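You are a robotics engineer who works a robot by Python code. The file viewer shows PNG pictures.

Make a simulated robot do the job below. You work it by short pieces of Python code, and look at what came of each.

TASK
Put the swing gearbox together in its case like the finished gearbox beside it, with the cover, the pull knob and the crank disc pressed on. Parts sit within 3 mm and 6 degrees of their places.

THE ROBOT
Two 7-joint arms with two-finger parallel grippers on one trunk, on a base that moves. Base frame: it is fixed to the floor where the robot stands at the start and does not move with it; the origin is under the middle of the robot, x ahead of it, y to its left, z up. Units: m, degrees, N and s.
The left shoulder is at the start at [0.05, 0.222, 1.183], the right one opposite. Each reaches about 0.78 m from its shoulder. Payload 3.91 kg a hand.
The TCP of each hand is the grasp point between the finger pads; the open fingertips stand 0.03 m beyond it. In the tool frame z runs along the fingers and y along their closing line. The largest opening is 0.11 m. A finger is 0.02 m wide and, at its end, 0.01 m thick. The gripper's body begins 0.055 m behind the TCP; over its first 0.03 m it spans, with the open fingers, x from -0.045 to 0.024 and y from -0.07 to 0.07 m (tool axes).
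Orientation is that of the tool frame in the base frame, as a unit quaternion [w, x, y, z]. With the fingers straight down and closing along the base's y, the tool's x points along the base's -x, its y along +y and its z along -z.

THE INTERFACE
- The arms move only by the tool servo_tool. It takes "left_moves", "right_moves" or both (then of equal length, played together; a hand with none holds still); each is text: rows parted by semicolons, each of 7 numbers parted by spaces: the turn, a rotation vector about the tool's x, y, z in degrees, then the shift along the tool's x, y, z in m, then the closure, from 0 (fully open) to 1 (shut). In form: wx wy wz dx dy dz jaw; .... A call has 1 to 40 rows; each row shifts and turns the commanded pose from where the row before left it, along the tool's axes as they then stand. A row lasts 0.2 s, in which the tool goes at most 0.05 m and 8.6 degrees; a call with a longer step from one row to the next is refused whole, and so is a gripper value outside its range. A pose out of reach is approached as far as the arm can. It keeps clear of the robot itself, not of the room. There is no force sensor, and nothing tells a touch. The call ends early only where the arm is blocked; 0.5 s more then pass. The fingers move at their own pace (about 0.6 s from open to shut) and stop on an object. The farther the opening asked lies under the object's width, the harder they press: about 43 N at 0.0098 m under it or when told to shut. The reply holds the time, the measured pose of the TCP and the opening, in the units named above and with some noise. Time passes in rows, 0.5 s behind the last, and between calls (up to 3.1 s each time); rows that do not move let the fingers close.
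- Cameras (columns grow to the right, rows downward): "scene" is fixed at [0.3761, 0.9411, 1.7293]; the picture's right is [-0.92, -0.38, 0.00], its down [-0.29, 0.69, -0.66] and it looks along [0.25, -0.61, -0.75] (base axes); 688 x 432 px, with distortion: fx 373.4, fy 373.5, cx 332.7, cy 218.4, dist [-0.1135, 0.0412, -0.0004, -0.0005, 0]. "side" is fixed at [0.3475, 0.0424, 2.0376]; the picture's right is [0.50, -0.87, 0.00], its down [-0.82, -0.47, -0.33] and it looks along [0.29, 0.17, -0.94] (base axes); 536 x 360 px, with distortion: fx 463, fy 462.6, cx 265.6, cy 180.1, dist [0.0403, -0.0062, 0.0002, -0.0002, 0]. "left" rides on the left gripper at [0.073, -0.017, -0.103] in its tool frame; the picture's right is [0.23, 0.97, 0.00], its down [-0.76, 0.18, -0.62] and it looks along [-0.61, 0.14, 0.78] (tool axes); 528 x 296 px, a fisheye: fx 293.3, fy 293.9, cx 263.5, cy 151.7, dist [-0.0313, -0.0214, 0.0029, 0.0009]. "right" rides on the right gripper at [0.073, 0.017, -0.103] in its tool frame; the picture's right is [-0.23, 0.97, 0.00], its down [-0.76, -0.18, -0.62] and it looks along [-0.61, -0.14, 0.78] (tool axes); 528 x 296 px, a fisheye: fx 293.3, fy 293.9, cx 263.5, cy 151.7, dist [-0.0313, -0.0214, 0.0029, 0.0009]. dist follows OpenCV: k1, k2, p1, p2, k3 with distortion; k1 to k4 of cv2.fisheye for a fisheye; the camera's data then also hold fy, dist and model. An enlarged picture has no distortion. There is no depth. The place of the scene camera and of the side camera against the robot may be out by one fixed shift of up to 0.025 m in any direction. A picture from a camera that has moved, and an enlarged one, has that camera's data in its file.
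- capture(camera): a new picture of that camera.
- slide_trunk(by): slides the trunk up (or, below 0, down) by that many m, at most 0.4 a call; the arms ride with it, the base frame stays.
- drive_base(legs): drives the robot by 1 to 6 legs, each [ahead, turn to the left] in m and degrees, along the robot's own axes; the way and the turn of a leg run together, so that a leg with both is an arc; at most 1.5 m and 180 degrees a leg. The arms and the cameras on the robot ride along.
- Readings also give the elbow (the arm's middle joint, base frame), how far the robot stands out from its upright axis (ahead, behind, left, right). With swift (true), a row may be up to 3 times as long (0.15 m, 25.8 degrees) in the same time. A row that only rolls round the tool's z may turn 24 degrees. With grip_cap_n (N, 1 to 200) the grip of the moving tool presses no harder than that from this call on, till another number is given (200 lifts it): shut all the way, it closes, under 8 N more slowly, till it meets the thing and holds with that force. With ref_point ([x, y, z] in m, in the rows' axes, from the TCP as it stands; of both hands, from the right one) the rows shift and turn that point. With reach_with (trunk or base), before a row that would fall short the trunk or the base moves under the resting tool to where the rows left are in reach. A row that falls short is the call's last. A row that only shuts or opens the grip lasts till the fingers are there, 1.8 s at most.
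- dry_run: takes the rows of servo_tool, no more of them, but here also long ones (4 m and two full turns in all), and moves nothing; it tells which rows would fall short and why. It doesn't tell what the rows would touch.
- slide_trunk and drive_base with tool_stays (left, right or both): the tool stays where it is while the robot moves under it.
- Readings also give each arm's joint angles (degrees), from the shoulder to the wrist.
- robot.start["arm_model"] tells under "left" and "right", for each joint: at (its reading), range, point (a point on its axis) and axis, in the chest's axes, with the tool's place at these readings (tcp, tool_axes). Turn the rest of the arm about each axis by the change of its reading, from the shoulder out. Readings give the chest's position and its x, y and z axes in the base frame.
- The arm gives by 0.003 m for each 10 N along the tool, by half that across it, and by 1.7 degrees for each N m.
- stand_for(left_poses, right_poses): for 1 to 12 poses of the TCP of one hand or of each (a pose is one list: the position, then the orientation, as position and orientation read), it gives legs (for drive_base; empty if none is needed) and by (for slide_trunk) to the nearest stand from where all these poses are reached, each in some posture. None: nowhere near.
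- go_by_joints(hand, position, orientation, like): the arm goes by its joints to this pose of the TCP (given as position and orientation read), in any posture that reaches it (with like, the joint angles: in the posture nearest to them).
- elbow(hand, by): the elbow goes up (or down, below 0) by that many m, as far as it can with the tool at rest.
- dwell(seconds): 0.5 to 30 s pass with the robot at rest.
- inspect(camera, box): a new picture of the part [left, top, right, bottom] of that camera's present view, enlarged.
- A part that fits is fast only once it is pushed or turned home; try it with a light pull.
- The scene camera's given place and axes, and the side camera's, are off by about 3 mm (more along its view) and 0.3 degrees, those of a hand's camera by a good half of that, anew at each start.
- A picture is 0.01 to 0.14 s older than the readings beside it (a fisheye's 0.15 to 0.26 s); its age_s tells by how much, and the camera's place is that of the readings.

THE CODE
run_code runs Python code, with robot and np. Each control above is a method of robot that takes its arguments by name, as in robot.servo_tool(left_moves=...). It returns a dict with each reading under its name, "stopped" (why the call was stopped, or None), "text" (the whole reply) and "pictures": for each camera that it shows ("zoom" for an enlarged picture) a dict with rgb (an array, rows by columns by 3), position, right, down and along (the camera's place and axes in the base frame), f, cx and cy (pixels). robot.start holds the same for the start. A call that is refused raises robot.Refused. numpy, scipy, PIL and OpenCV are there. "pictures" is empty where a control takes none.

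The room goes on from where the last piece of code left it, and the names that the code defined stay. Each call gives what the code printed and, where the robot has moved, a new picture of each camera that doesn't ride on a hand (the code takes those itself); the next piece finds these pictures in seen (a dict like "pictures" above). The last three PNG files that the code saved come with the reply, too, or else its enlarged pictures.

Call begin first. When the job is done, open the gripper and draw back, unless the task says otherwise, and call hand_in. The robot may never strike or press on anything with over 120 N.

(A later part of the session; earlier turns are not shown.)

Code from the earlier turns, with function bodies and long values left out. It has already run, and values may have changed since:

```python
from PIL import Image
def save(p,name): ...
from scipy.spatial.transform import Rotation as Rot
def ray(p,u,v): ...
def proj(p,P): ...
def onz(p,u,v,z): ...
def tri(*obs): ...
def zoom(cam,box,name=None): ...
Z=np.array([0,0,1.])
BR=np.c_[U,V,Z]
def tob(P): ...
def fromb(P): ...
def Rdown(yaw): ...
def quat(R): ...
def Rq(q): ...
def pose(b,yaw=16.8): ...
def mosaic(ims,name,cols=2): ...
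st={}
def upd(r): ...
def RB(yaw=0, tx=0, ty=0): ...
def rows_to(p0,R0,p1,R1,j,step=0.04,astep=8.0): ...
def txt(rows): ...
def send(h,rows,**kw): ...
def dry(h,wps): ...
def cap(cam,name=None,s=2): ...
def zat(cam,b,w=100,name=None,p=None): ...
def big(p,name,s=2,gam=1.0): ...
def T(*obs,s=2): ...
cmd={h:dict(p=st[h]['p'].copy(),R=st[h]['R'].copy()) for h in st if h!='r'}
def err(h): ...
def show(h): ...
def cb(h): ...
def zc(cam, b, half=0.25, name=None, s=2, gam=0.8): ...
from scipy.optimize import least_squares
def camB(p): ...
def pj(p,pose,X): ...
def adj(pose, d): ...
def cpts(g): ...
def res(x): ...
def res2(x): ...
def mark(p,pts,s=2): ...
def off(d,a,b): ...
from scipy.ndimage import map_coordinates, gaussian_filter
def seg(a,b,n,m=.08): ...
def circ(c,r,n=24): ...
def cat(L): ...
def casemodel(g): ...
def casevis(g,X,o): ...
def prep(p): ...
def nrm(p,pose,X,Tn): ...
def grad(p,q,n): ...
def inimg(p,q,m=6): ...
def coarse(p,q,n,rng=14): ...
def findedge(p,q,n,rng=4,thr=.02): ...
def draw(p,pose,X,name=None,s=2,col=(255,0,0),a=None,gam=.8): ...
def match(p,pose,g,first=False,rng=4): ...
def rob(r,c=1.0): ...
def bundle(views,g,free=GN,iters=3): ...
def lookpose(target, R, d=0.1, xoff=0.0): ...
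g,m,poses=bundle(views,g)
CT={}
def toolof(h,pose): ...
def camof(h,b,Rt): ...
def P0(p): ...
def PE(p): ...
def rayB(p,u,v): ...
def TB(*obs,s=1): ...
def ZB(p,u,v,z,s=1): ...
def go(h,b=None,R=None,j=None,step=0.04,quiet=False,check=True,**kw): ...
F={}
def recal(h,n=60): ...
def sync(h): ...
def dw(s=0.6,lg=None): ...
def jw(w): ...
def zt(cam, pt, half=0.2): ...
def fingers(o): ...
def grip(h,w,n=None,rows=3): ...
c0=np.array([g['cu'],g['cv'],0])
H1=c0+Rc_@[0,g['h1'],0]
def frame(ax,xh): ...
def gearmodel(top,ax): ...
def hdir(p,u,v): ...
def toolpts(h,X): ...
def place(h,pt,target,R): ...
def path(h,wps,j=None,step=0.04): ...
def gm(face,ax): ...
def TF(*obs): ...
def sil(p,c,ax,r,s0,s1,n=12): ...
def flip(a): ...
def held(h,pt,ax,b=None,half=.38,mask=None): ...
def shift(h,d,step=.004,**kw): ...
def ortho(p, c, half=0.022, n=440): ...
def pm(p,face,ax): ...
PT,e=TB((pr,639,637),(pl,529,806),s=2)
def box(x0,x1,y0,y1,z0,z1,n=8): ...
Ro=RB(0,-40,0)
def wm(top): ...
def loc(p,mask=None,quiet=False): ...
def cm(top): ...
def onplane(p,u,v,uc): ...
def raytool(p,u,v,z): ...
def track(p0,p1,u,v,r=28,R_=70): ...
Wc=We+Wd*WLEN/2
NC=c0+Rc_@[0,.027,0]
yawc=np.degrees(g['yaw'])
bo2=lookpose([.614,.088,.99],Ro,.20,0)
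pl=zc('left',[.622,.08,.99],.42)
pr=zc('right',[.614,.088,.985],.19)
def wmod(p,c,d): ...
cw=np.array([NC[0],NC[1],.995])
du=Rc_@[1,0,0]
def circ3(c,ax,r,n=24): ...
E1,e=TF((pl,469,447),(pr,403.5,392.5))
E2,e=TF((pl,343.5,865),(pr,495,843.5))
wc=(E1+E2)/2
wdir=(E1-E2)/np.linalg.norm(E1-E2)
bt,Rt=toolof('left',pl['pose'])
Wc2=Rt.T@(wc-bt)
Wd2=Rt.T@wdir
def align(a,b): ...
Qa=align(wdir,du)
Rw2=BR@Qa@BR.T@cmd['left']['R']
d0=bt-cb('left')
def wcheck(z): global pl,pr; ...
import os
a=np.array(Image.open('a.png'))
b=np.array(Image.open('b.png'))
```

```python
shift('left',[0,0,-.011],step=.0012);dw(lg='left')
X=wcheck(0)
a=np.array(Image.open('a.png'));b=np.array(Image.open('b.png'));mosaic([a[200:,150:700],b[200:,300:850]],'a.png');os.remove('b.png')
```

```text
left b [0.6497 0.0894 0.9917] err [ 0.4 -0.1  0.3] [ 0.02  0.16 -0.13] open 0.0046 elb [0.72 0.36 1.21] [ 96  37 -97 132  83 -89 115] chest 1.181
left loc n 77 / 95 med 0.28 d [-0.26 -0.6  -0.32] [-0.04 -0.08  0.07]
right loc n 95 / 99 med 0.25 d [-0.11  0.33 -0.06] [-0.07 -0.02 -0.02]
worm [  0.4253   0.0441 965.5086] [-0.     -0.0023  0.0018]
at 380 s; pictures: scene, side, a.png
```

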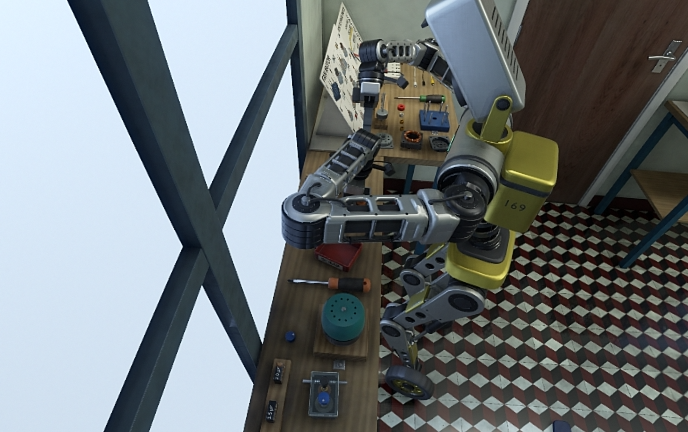

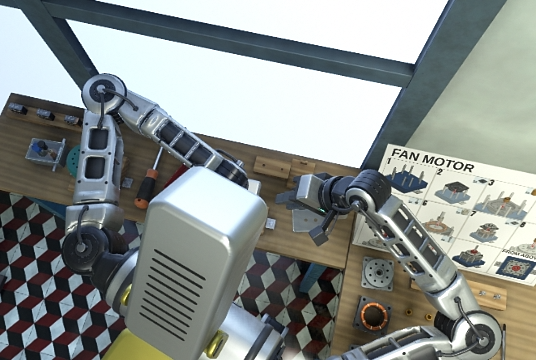

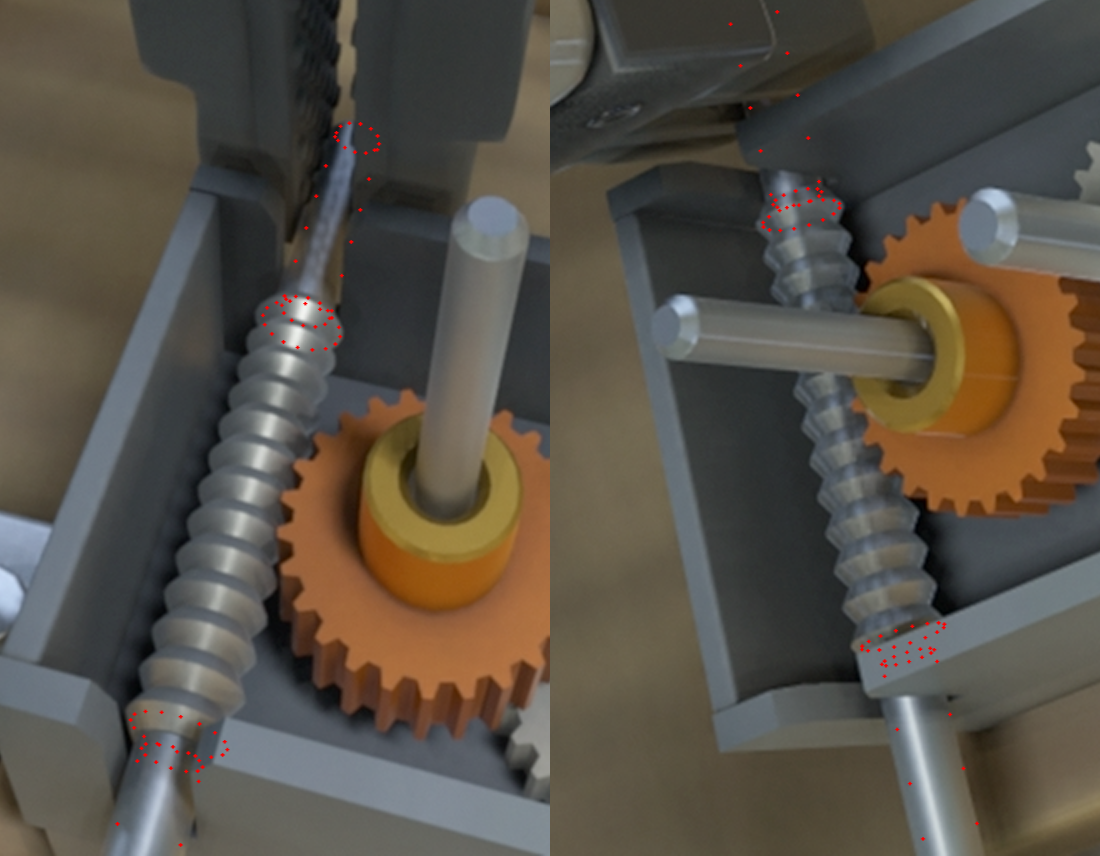

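```python
shift('left',[-.0002,0,-.0003],step=.001,quiet=True)
grip('left',.014,None,4);dw()
shift('left',[.004,0,.012],step=.003,quiet=True);shift('left',[.004,0,.05],step=.01)
go('left',[.635,.09,1.085],RB(0),j=jw(.08));dw(lg='left')
pl=zc('left',[.614,.068,.975],.27);pr=zc('right',[.614,.075,.978],.21);loc(pl);loc(pr)
c=np.array([NC[0],NC[1],.965])
for p,n in[(pl,'a.png'),(pr,'b.png')]:
    Image.fromarray(flip(draw(p,PE(p),np.vstack([wmod(p,c,du),circ(PT,.0016,12)[0],circ([H1[0],H1[1],1.0],.002,12)[0]])))).save(n)
```

```text
left opening 0.0135
left b [0.6578 0.0915 1.0551] err [0.7 1.9 2. ] [ 0.02  0.16 -0.13] open 0.0135 elb [0.71 0.37 1.24] [104  38 -91 129  95 -93 111] chest 1.180
left b [0.6352 0.0908 1.0854] err [0.2 0.8 0.4] [-0.31  0.28 -0.12] open 0.0801 elb [0.71 0.37 1.24] [105  39 -85 126 108 -94 108] chest 1.180
left loc n 116 / 140 med 0.49 d [-0.37 -0.85 -0.21] [ 0.04 -0.03 -0.03]
right loc n 124 / 132 med 0.25 d [-0.11  0.4  -0.07] [-0.07 -0.03 -0.01]
at 387 s; pictures: scene, side, a.png, b.png
```

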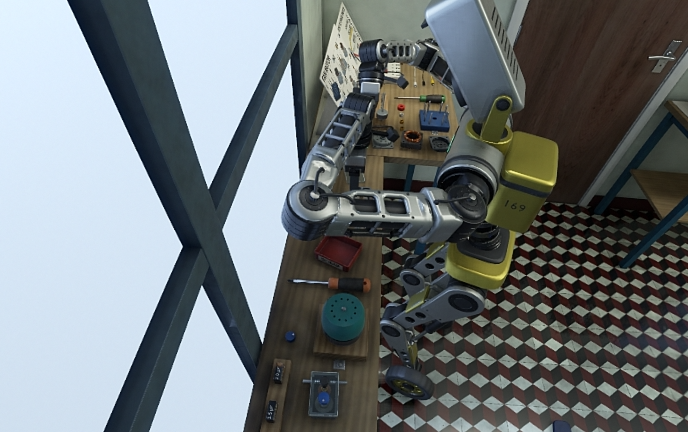

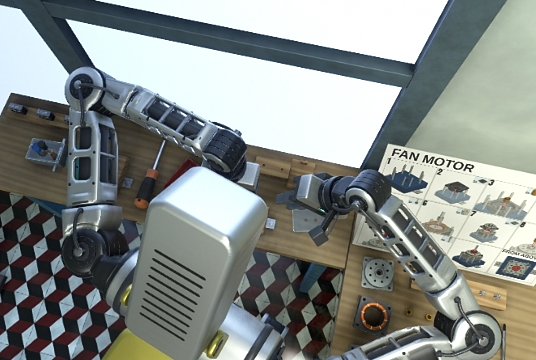

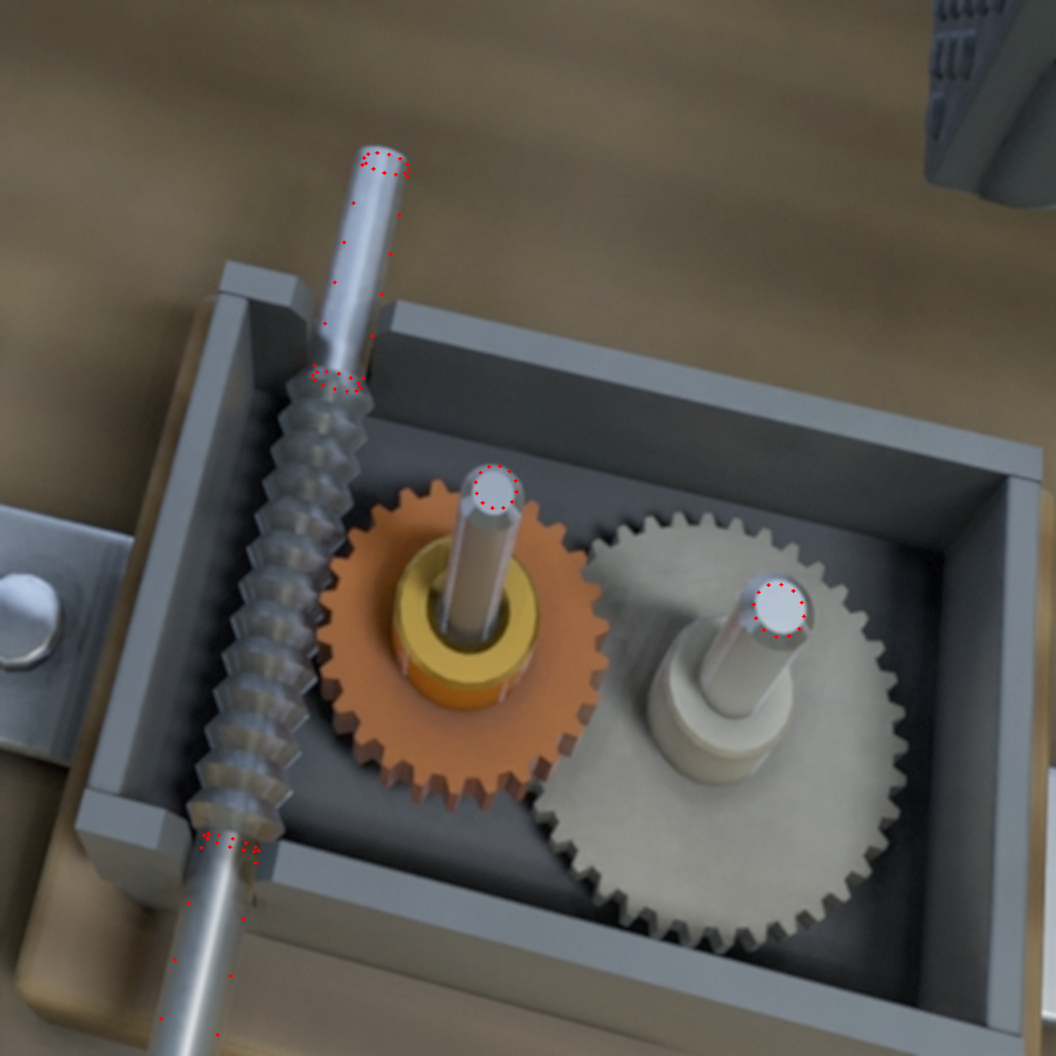

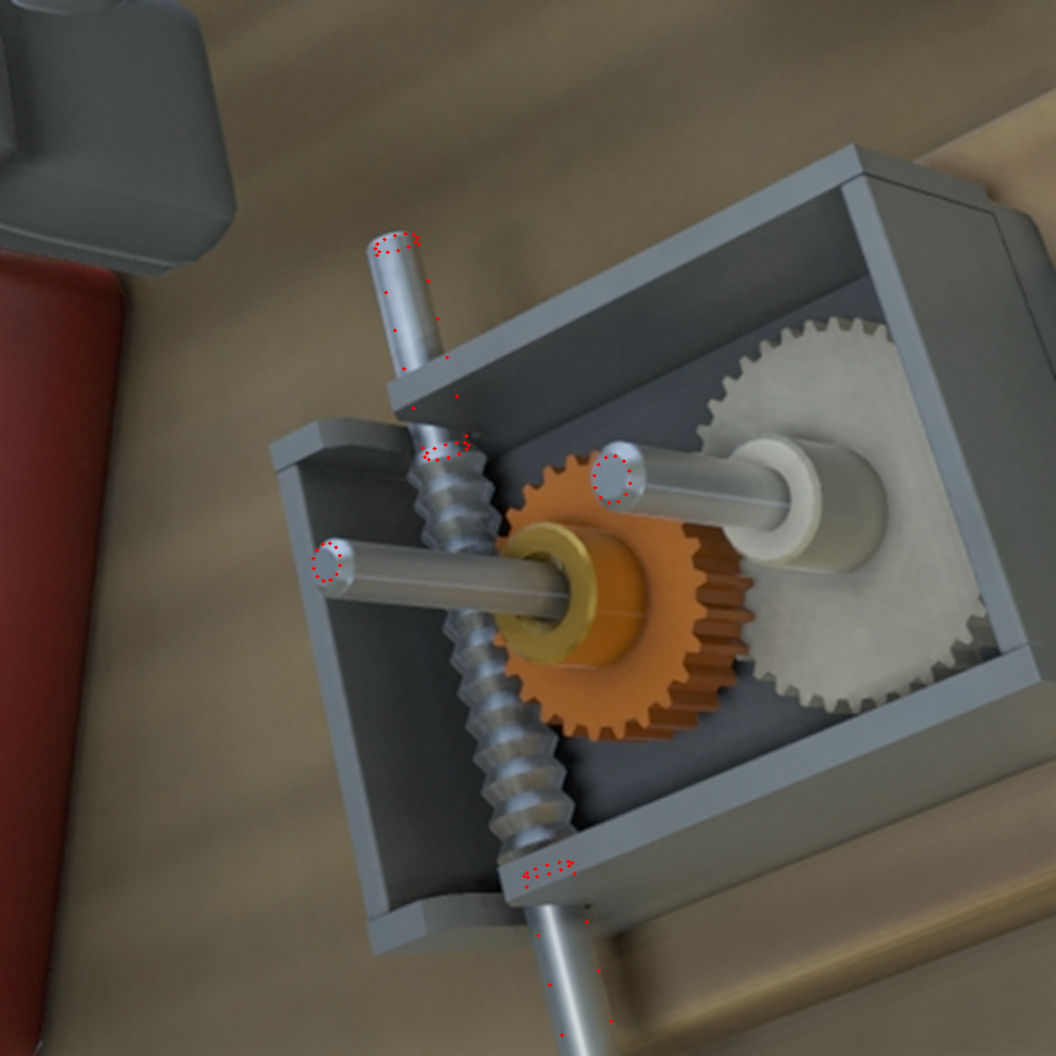

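```python
go('right',[.56,-.10,1.17],RB(0));go('right',[.49,-.17,1.17])
CV=np.array([.642,-.0903,.9315]);K={}
go('left',[.64,-.01,1.08],RB(-40),j=jw(.075))
go('left',[.60,-.07,1.03],RB(-10));dw(lg='left');K[0]=zc('left',CV,.3)
go('left',[.645,-.07,1.03],RB(-76),j=jw(.11));dw(lg='left');K[1]=zc('left',CV,.3)
big(K[0],'a.png');big(K[1],'b.png')
```

```text
right b [ 0.5589 -0.1     1.1692] err [-1.1  0.  -0.8] [-0.41 -0.4  -0.12] open 0.0199 elb [ 0.44 -0.35  1.28] [ 113   35  -77  118  -61  103 -110] chest 1.181
right b [ 0.4905 -0.1698  1.1708] err [0.5 0.2 0.8] [ 0.05 -0.47 -0.12] open 0.0199 elb [ 0.36 -0.41  1.26] [ 113   56  -71  131  -55  108 -116] chest 1.183
left b [ 0.6401 -0.0087  1.0787] err [ 0.1  1.3 -1.3] [0.11 0.2  0.02] open 0.0749 elb [0.72 0.27 1.23] [100  19 -84 108 102 -96  70] chest 1.183
left b [ 0.6001 -0.0695  1.0299] err [ 0.1  0.5 -0.1] [0.28 0.17 0.08] open 0.0749 elb [0.71 0.2  1.22] [ 98   6 -91 102  98 -88 106] chest 1.183
left b [ 0.6451 -0.0698  1.0311] err [0.1 0.2 1.1] [ 0.09  0.4  -0.13] open 0.11 elb [0.71 0.21 1.21] [ 94   8 -89  96  95 -92  31] chest 1.187
at 396 s; pictures: scene, side, a.png, b.png
```

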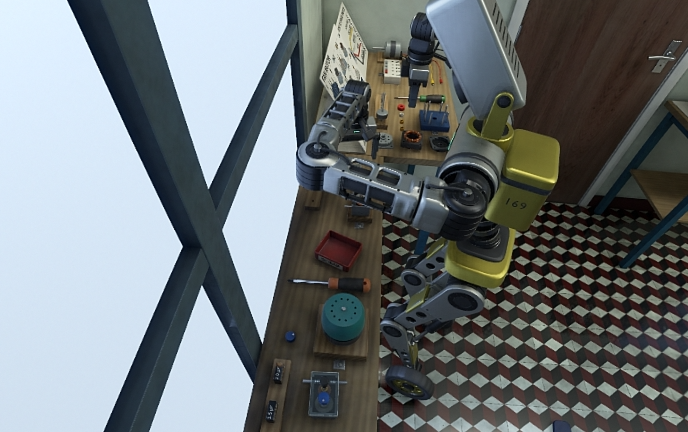

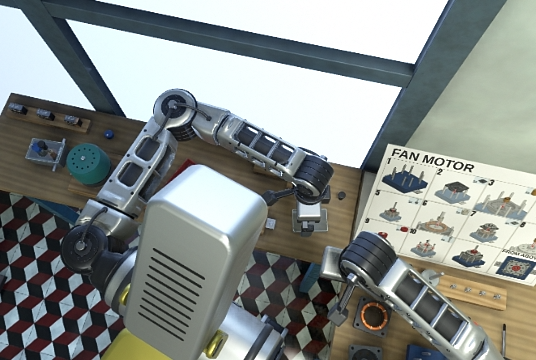

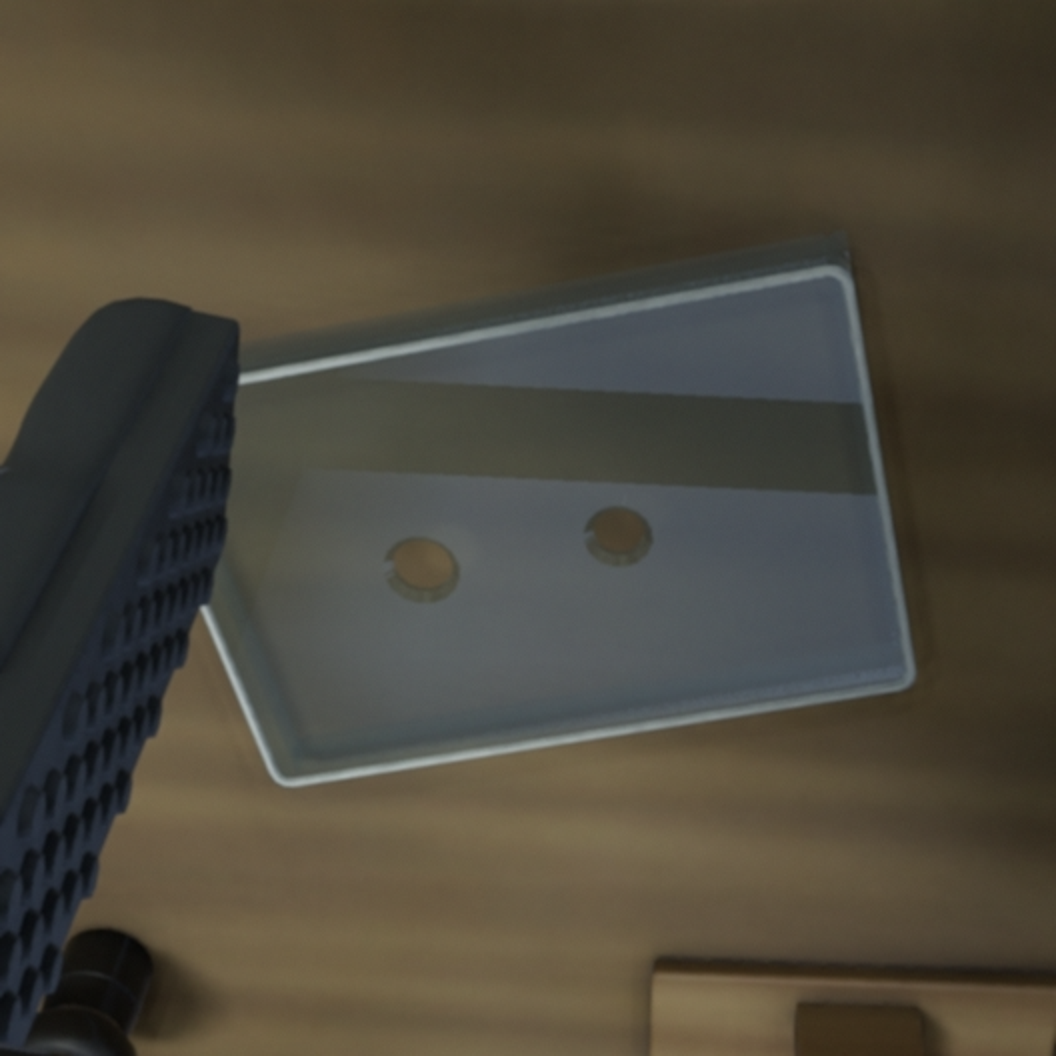

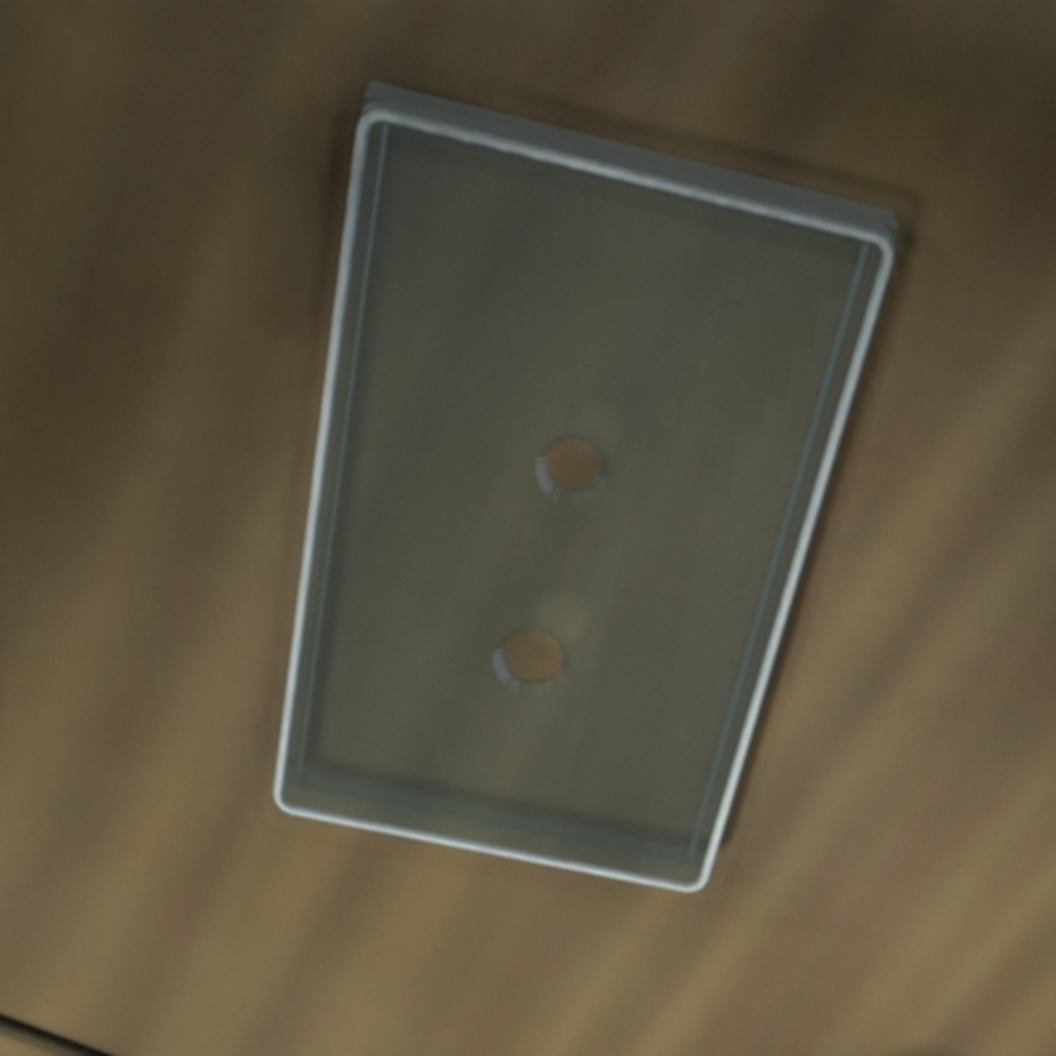

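```python
def rect(L,W_,n=16): return cat([seg((-W_/2,-L/2,0),(-W_/2,L/2,0),n),seg((W_/2,-L/2,0),(W_/2,L/2,0),n),seg((-W_/2,-L/2,0),(W_/2,-L/2,0),n),seg((-W_/2,L/2,0),(W_/2,L/2,0),n)])
def ridge(p,q,n,rng):
    I=prep(p).mean(2);t=np.arange(-rng-4,rng+4.01,.25);P=q[:,None]+n[:,None]*t[None,:,None]
    v=map_coordinates(I,P.reshape(-1,2)[:,::-1].T,order=1,mode='nearest').reshape(len(q),-1)
    r=v[:,16:-16]-np.maximum(v[:,:-32],v[:,32:]);k=r.argmax(1);return q+n*t[16:-16][k][:,None],r.max(1)>.10
def fitcover(ps,x0,prior,dims=None,rng=14,poses_=None):
    # x: centre(3), rotvec(3), L, W
    x=np.array(x0,float);po=poses_ or [PE(p) for p in ps]
    def mod(x):
        X,Tn=rect(x[6],x[7]);R=Rot.from_rotvec(x[3:6]).as_matrix();return X@R.T+x[:3],Tn@R.T
    for it in range(3):
        X,Tn=mod(x);M=[]
        for p,pp in zip(ps,po):
            q,n=nrm(p,pp,X,Tn);e,ok=ridge(p,q,n,rng if it==0 else 5);ok&=inimg(p,q);M.append((np.where(ok)[0],e[ok],n[ok]))
        def f(x):
            X=mod(x)[0];return np.concatenate([(x-x0)/prior]+[rob(((pj(p,pp,X[i])-e)*n).sum(1),.7 if it else 2) for p,pp,(i,e,n) in zip(ps,po,M)])
        s=least_squares(f,x,x_scale=1e-3);x=s.x
    print('cover',(x[:3]*1000).round(2),np.degrees(x[3:6]).round(2),(x[6:]*1000).round(2),'n',[len(m_[0]) for m_ in M],'med %.2f'%np.median(abs(s.fun[8:])))
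    return x,mod(x)[0]
xc,Xo=fitcover([K[0],K[1]],[.642,-.0903,.9315,0,0,np.radians(14.4),.082,.054],np.array([.005,.005,.005,1e-4,1e-4,.05,.003,.003]))
Rcv=Rot.from_rotvec(xc[3:6]).as_matrix()
for p,uvs in[(K[0],[(618,536),(422,570)]),(K[1],[(570,470),(529,661)])]:
    for uv in uvs: print((ZB(p,*uv,xc[2]-.0005,2)-xc[:3])@Rcv*1000)
for k in(0,1): fitcover([K[k]],xc,np.array([.005,.005,1e-5,1e-4,1e-4,.05,.003,.003]))
xf,_=fitcover([F[0],F[1],F[2]],[.659,.5865,.9616,0,0,np.radians(3.9),.082,.054],np.array([.005,.005,.005,1e-4,1e-4,.05,.003,.003]))
```

```text
cover [642.95 -90.91 930.91] [-0.   -0.   13.56] [82.63 54.29] n [56, 64] med 0.29
[ 0.2259  9.5031 -0.5   ]
[  0.3112 -14.4853  -0.5   ]
[-0.1697  9.7761 -0.5   ]
[ -0.1963 -14.2537  -0.5   ]
cover [643.13 -91.33 930.91] [-0.   -0.   13.59] [82.42 54.3 ] n [55] med 0.16
cover [642.89 -90.84 930.91] [-0.  -0.  13.6] [82.63 54.32] n [64] med 0.12
cover [659.03 586.43 962.17] [-0.    0.    3.57] [82.   54.26] n [60, 55, 56] med 0.97
at 396 s; pictures: none, as the robot has not moved
```

```python
Rk=RB(-76.4)
go('left',[.6429,-.0909,.975],Rk,j=jw(.07),step=.012);go('left',[.6429,-.0909,.9527],step=.004);dw(lg='left')
pa=zt('left',[0,0,.022],.36)
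grip('left',0,35,6);dw()
pb=zt('left',[0,0,.022],.36)
shift('left',[0,0,.02],step=.004);dw(1.0)
pc=zt('left',[0,0,.022],.36);print(st['left']['o'])
x0=[0,0,.0218,0,0,np.pi/2,.0825,.0543]
for q in(pa,pb,pc): xt,Xo=fitcover([q],x0,np.array([.005,.005,.003,.03,.03,.05,1e-5,1e-5]),poses_=[CT['left']])
mosaic([pa,pb,draw(pc,CT['left'],Xo,s=1)],'a.png',3)
```

```text
left b [ 0.6426 -0.0909  0.9749] err [-0.3 -0.  -0.1] [0.09 0.4  0.27] open 0.07 elb [0.71 0.19 1.19] [ 91   4 -94  91  92 -86  30] chest 1.180
left b [ 0.6441 -0.0915  0.9533] err [ 1.2 -0.6  0.6] [0.09 0.4  0.27] open 0.07 elb [0.71 0.19 1.18] [ 89   4 -96  91  89 -84  31] chest 1.180
left opening 0.0553
left b [ 0.6409 -0.0918  0.9738] err [-2.  -0.9  1.1] [ 0.09  0.4  -0.15] open 0.0553 elb [0.71 0.19 1.18] [ 90   4 -94  91  91 -86  30] chest 1.180
0.0553
cover [-0.01 -0.19 22.05] [-0.56 -0.09 90.33] [82.5 54.3] n [63] med 0.23
cover [ 0.01  0.12 21.79] [-0.62 -0.11 89.88] [82.5 54.3] n [62] med 0.23
cover [ 0.02  0.09 21.8 ] [-0.48 -0.03 89.86] [82.5 54.3] n [56] med 0.21
at 404 s; pictures: scene, side, a.png
```

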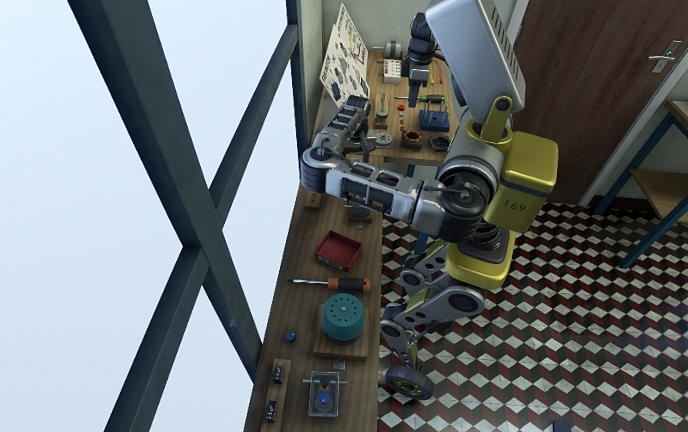

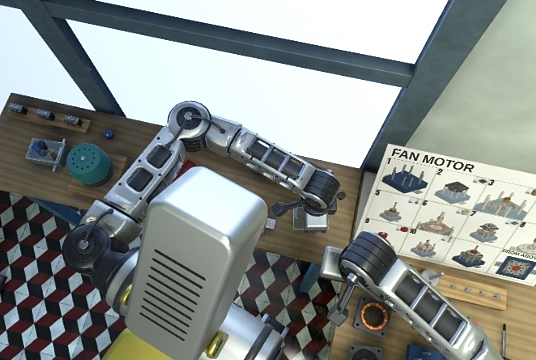

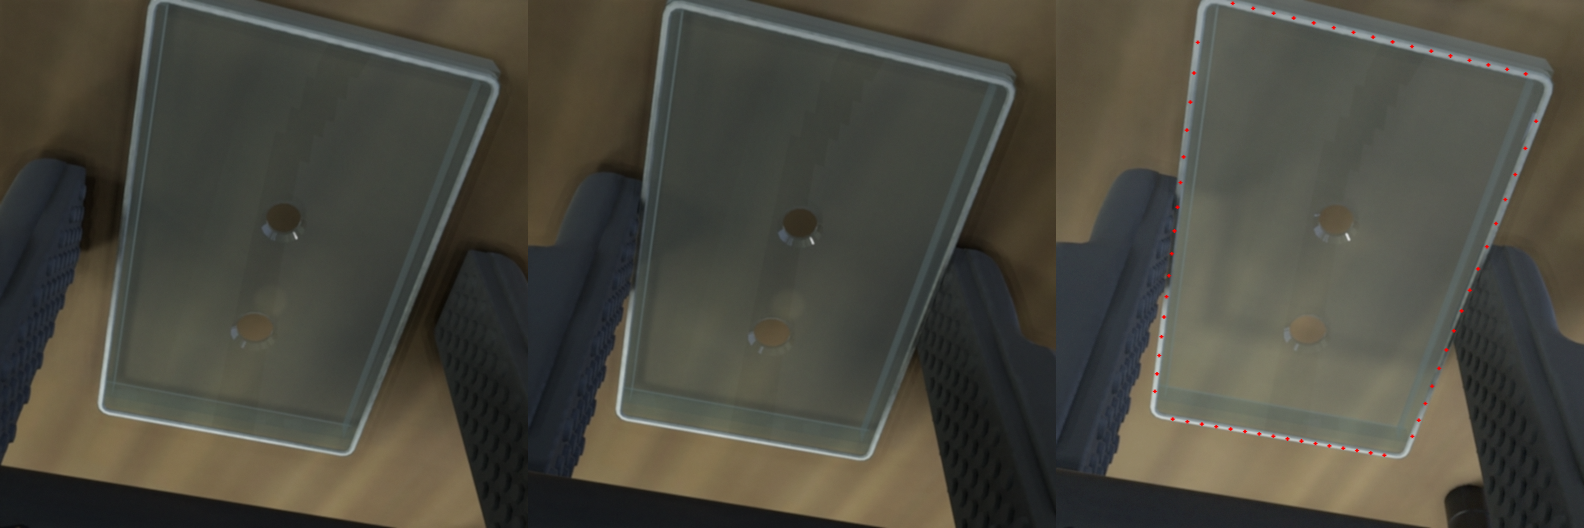

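```python
Kt=xt[:3].copy();KR=Rot.from_rotvec(xt[3:6]).as_matrix()
go('left',[.64,-.06,1.056],step=.008)
go('left',[c0[0],c0[1],1.056],RB(-90+yawc),step=.008);dw(lg='left');print(st['left']['o'])
go('right',[.58,-.10,1.16],RB(0));go('right',bo2+[0,-.01,0],Ro);dw(lg='right')
def covercheck(z,show_=True):
    global pl,pr
    pl=zc('left',[.614,.066,z-.012],.42);pr=zc('right',[.614,.062,z-.015],.24);loc(pl);loc(pr)
    bt,Rt=toolof('left',pl['pose']);X=bt+Rt@Kt;print('by tool',((X-c0)*1000).round(2),'true-cmd',((bt-cb('left'))*1000).round(2))
    x,Xo=fitcover([pl,pr],list(X)+[0,0,g['yaw'],.0825,.0543],np.array([.003,.003,.003,.03,.03,.05,1e-5,1e-5]),rng=7)
    print('offset',((x[:3]-c0)*1000).round(2),'tilt',np.degrees(x[3:6]-[0,0,g['yaw']]).round(2))
    Xa=np.vstack([Xo,circ(PT,.0016,12)[0],circ([H1[0],H1[1],1.0],.002,12)[0]])
    mosaic([flip(draw(p,PE(p),Xa,s=1)) for p in(pl,pr)],'a.png');return x
x=covercheck(1.034)
```

```text
left b [ 0.6401 -0.0604  1.0564] err [ 0.1 -0.4  0.4] [ 0.09  0.4  -0.15] open 0.0553 elb [0.71 0.22 1.22] [ 98  10 -87  98  98 -93  32] chest 1.186
left b [0.6151 0.0617 1.0555] err [ 0.9 -0.1 -0.5] [-0.09  0.51  0.01] open 0.0553 elb [0.72 0.33 1.22] [ 97  31 -84 126 101 -94  25] chest 1.186
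0.0553
right b [ 0.5795 -0.1022  1.1591] err [-0.5 -2.2 -0.9] [-0.37 -0.18 -0.36] open 0.0199 elb [ 0.45 -0.35  1.28] [ 110   34  -78  116  -65  103 -113] chest 1.184
right b [ 0.6154 -0.0525  1.1433] err [ 1.4 -2.   0.1] [-0.36 -0.33 -0.3 ] open 0.0199 elb [ 0.44 -0.38  1.19] [  91   42  -70  114  -59   75 -125] chest 1.187
left loc n 123 / 144 med 0.26 d [ 0.32 -0.2  -0.14] [0.   0.03 0.01]
right loc n 101 / 112 med 0.24 d [0.21 0.5  0.62] [-0.15 -0.02 -0.04]
by tool [   1.08    0.89 1034.23] true-cmd [1.07 0.85 0.03]
cover [ 615.54   62.25 1033.84] [-0.36  0.04 -0.26] [82.5 54.3] n [50, 49] med 0.27
offset [   1.37    0.53 1033.84] tilt [-0.36  0.04  0.03]
at 415 s; pictures: scene, side, a.png
```

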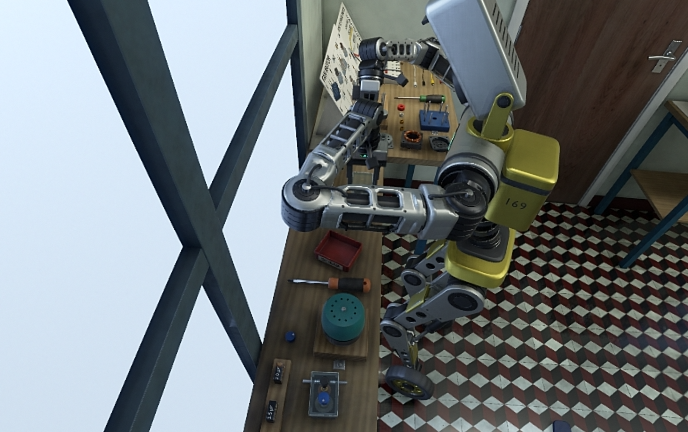

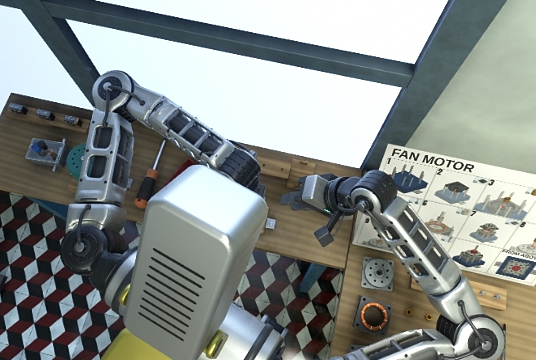

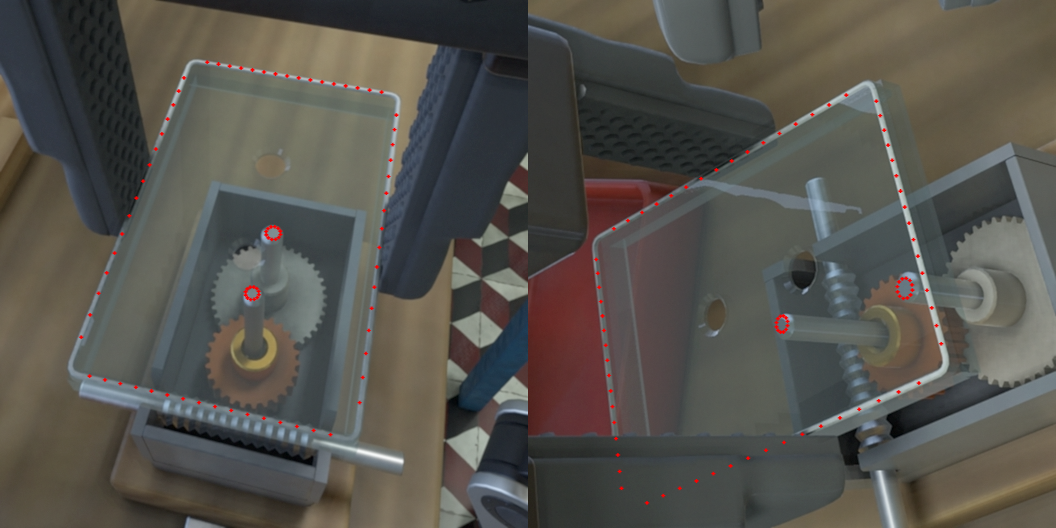

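```python
Qa=Rot.from_rotvec([np.radians(.3),0,0]).as_matrix();Rk2=BR@Qa@BR.T@cmd['left']['R']
go('left',cb('left')+[-.0011,-.0007,-.0155],Rk2,step=.003);dw(lg='left')
x=covercheck(1.018)
```

```text
left b [0.6138 0.0623 1.039 ] err [ 0.7  1.2 -1.5] [-0.28  0.16  0.07] open 0.0553 elb [0.72 0.33 1.21] [ 96  31 -86 127  98 -93  26] chest 1.187
left loc n 113 / 147 med 0.44 d [ 0.15 -0.47 -0.48] [-0.    0.03 -0.02]
right loc n 88 / 113 med 0.27 d [-0.25 -0.59 -0.32] [ 0.09 -0.08 -0.01]
by tool [  -0.47    0.72 1018.35] true-cmd [ 0.54  1.3  -0.35]
cover [ 613.96   61.77 1017.63] [-0.41 -0.89 -0.54] [82.5 54.3] n [59, 29] med 0.49
offset [  -0.21    0.06 1017.63] tilt [-0.41 -0.89 -0.25]
at 417 s; pictures: scene, side, a.png
```

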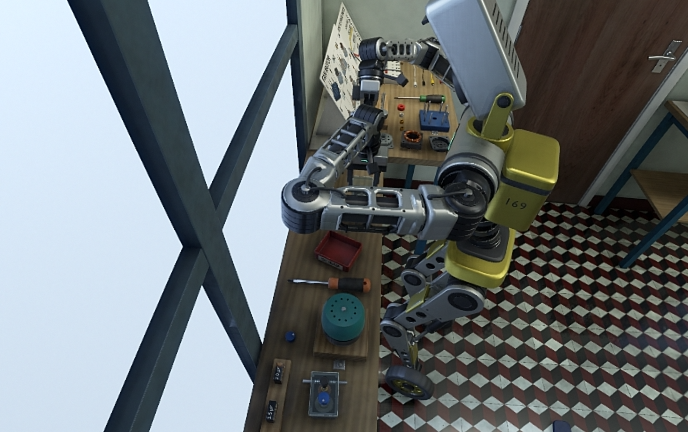

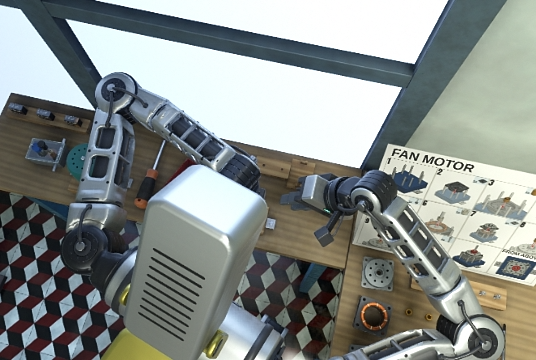

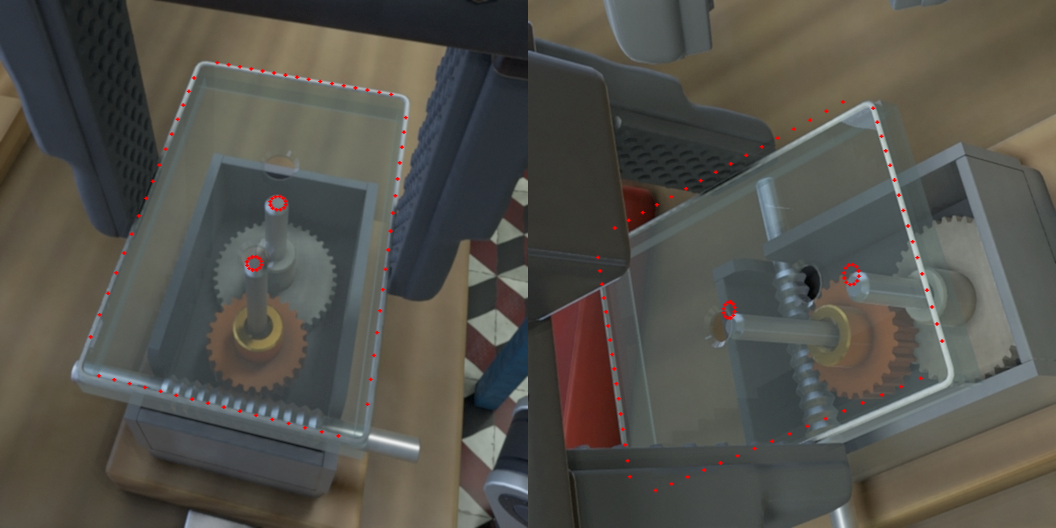

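```python
recal('right');recal('left',20)
GT=np.array([H1[0]+.0002,H1[1],1.0])
def loc(p,mask=None,quiet=False,tops=True):
    p.pop('pose',None);base=PE(p);X,Tn=casemodel(g)
    vis=casevis(g,X,base[0]);vis[176-56:168]=False   # bores are covered now
    if tops:
        ex=[];o=base[0]
        for c,r_,s0 in[(PT,.00235,-.028),(GT,.00285,-.017)]:
            if tops is True or (c is GT and tops=='gear'): ex.append(sil({'pose':base},c,Z,r_,s0,-.003,10))
        Xe,Te=cat(ex);X=np.vstack([X,Xe]);Tn=np.vstack([Tn,Te]);vis=np.r_[vis,np.ones(len(Xe),bool)]
    dist=np.linalg.norm(base[0]-[.614,.06,.98]);k=p['f']/dist*1e-3
    q,n=nrm(p,base,X,Tn);ok=vis&inimg(p,q)
    if mask is not None: ok&=mask(X)
    idx=np.where(ok)[0];sh=coarse(p,q[idx],n[idx],int(np.ceil(2.0*k)));d=np.zeros(6)
    for it in range(3):
        q,n=nrm(p,adj(base,d),X[idx],Tn[idx]);e,kk=findedge(p,q+(sh if it==0 else 0),n,4 if it==0 else 3);i,e,n=idx[kk],e[kk],n[kk]
        f=lambda d:np.r_[d[:3]/.0005,d[3:]/np.radians(.09),rob(((pj(p,adj(base,d),X[i])-e)*n).sum(1),.6)]
        if it==0: d[:2]=-sh/k*1e-3*.7
        d=least_squares(f,d,x_scale=1e-3).x
    po=adj(base,d);r_=abs(((pj(p,po,X[i])-e)*n).sum(1));p['pose']=po
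    if not quiet: print(p['cam'],'loc n',(r_<1).sum(),'/',len(r_),'med %.2f'%np.median(r_),'d',(d[:3]*1000).round(2),np.degrees(d[3:]).round(2))
    return po
x=covercheck(1.018)
```

```text
right recal 3 [-0.28 -1.14 -0.16] [-0.39 -0.37 -0.33] rms [1.49 0.49 0.53 1.14 0.77 0.63]
left recal 20 [0.2 0.2 0.3] [0.   0.14 0.01] rms [0.79 0.77 0.8  0.78 1.12 0.99]
left loc n 118 / 151 med 0.49 d [ 0.27 -0.52 -0.28] [ 0.   -0.03 -0.02]
right loc n 112 / 137 med 0.24 d [0.59 0.28 0.57] [-0.06  0.07  0.03]
by tool [  -0.38    0.75 1018.4 ] true-cmd [ 0.43  1.14 -0.7 ]
cover [ 613.94   61.84 1017.59] [-0.41 -0.47 -0.5 ] [82.5 54.3] n [57, 45] med 0.50
offset [  -0.23    0.12 1017.59] tilt [-0.41 -0.47 -0.21]
at 417 s; pictures: a.png
```

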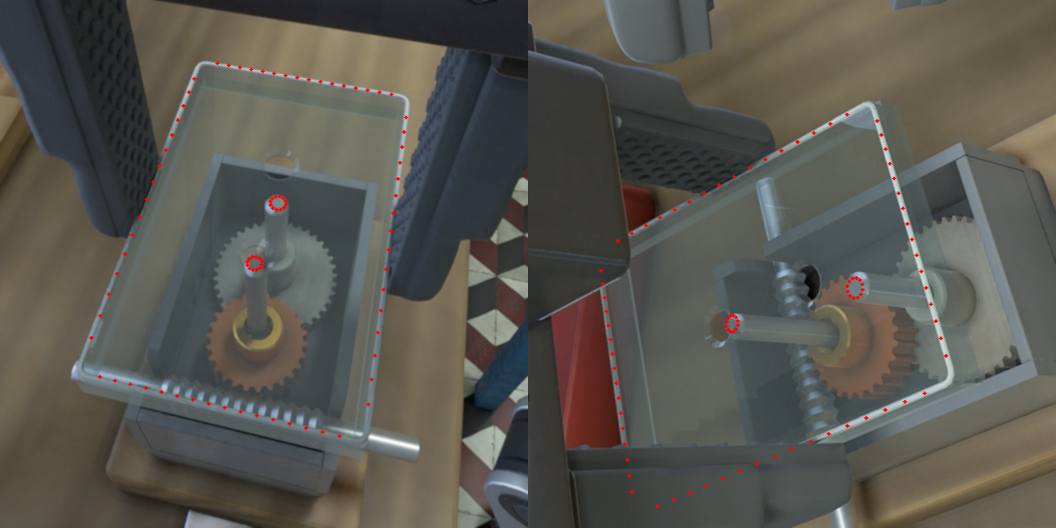

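```python
shift('left',[.0004,-.0003,-.0135],step=.0012);dw(lg='left')
x=covercheck(1.004)
```

```text
left b [0.6135 0.0618 1.0276] err [-0.2  0.9  0.2] [-0.3  -0.14 -0.01] open 0.0553 elb [0.72 0.33 1.21] [ 94  31 -87 127  96 -92  26] chest 1.187
left loc n 107 / 144 med 0.49 d [ 0.13 -0.56 -0.73] [ 0.01 -0.05 -0.01]
right loc n 118 / 134 med 0.25 d [0.53 0.1  0.96] [-0.06  0.07  0.03]
by tool [  -0.31    0.53 1005.55] true-cmd [ 0.09  1.24 -0.06]
cover [ 613.99   62.05 1005.01] [-0.34 -0.61 -0.51] [82.5 54.3] n [58, 42] med 0.47
offset [  -0.18    0.34 1005.01] tilt [-0.34 -0.61 -0.22]
at 420 s; pictures: scene, side, a.png
```

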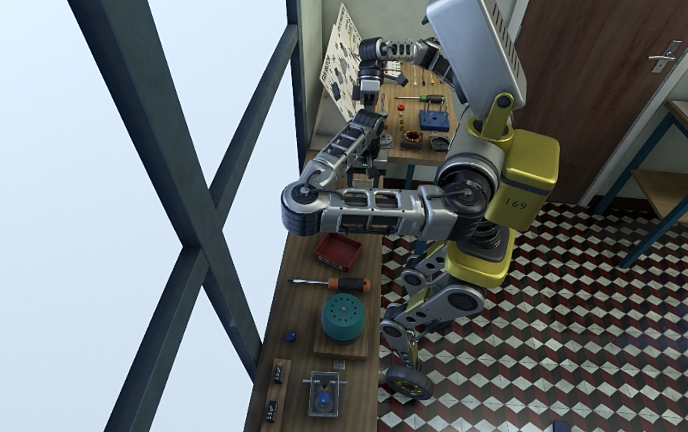

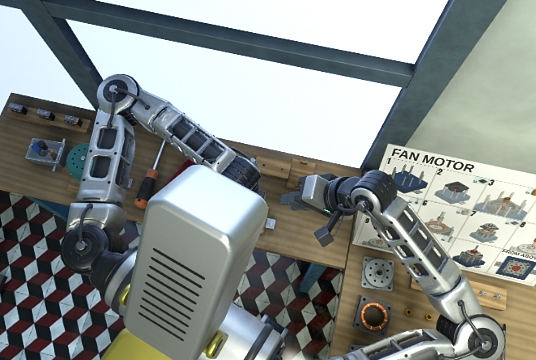

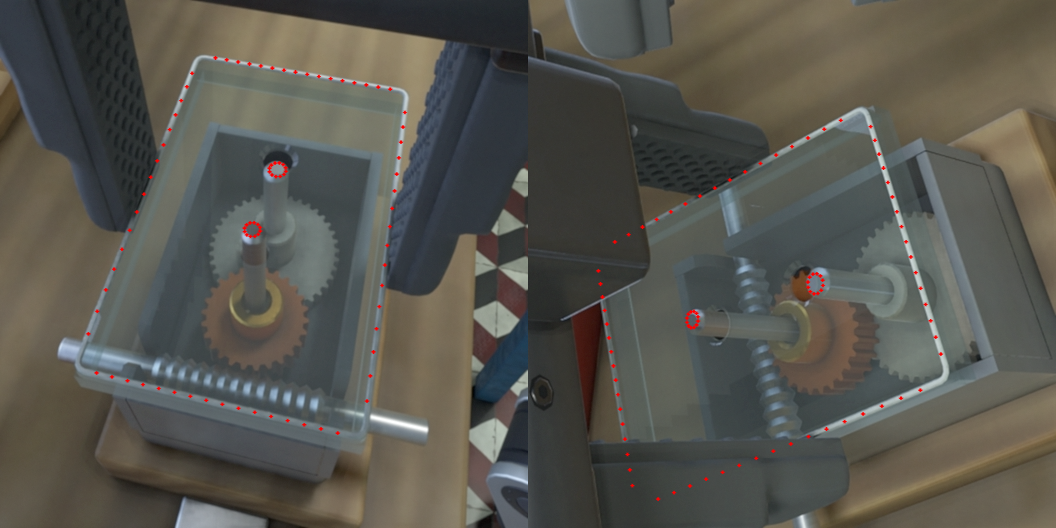

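```python
def turn_about(h,rv_deg,pt_tool,d=(0,0,0),step=.0012):
    Q=Rot.from_rotvec(np.radians(rv_deg)).as_matrix();Rb=BR.T@cmd[h]['R'];P=cb(h)+Rb@pt_tool
    return go(h,P-Q@Rb@pt_tool+np.array(d),BR@Q@Rb,step=step,check=False)
turn_about('left',[.25,.4,.2],Kt,[.0002,-.0004,-.0135]);dw(lg='left')
x=covercheck(.9915)
```

```text
left b [0.6147 0.0611 1.0127] err [ 0.7  0.7 -1.2] [-0.16 -0.1  -0.14] open 0.0553 elb [0.72 0.33 1.2 ] [ 92  31 -89 127  94 -91  26] chest 1.187
left loc n 120 / 143 med 0.50 d [-0.64 -0.28 -0.27] [ 0.03 -0.11 -0.02]
right loc n 113 / 134 med 0.26 d [0.58 0.34 0.26] [-0.07  0.06  0.03]
by tool [ -0.39  -0.01 992.08] true-cmd [-0.17  1.1  -0.02]
cover [613.88  61.73 992.07] [ 0.1   0.17 -0.45] [82.5 54.3] n [55, 39] med 0.47
offset [ -0.28   0.02 992.07] tilt [ 0.1   0.17 -0.15]
at 423 s; pictures: scene, side, a.png
```

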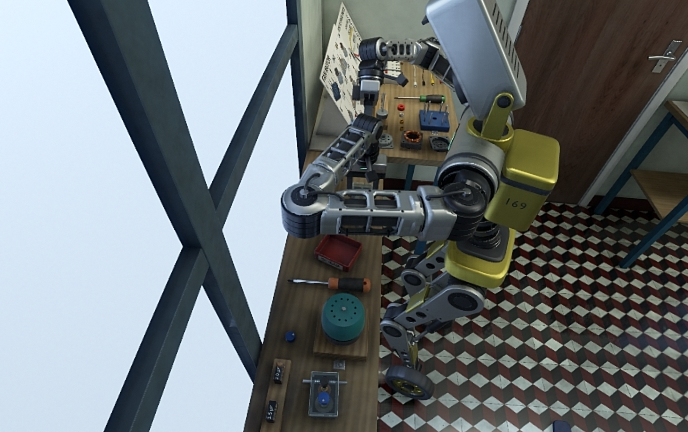

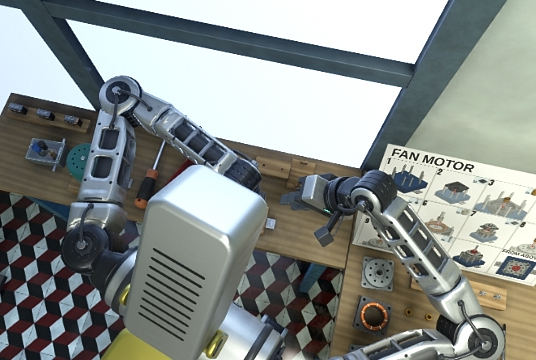

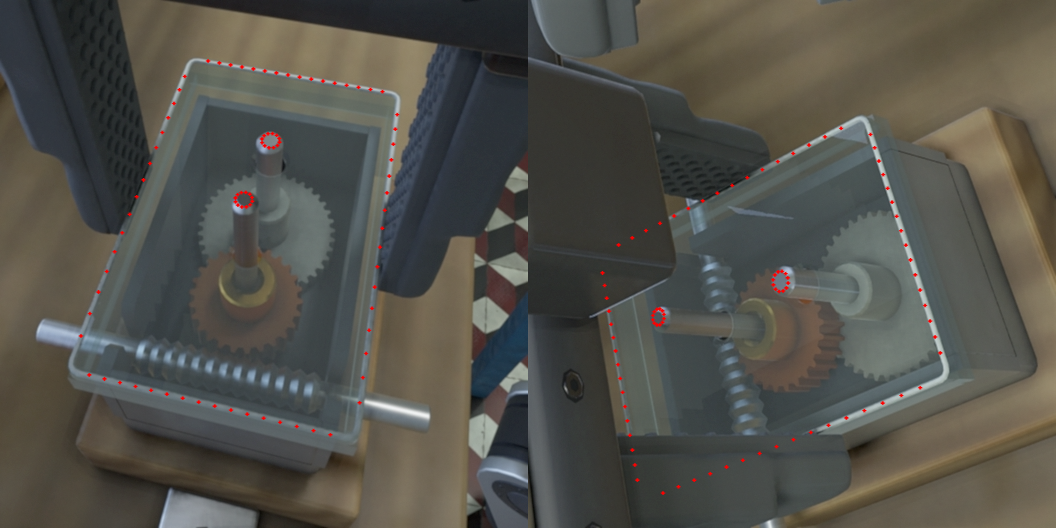

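```python
shift('left',[.0003,0,-.009],step=.001);dw(lg='left')
x=covercheck(.984)
```

```text
left b [0.6153 0.0614 1.0051] err [1.  1.  0.2] [-0.09 -0.19 -0.37] open 0.0553 elb [0.73 0.33 1.19] [ 92  31 -90 127  92 -90  26] chest 1.187
left loc n 104 / 121 med 0.28 d [-0.29 -0.48 -0.65] [ 0.05 -0.11  0.01]
right loc n 88 / 118 med 0.26 d [0.62 0.17 0.83] [-0.06  0.05  0.02]
by tool [ -0.1   -0.15 983.56] true-cmd [-0.22  0.97  0.46]
cover [614.15  61.7  983.67] [-0.08  0.08 -0.4 ] [82.5 54.3] n [54, 33] med 0.33
offset [ -0.01  -0.02 983.67] tilt [-0.08  0.08 -0.1 ]
at 426 s; pictures: scene, side, a.png
```

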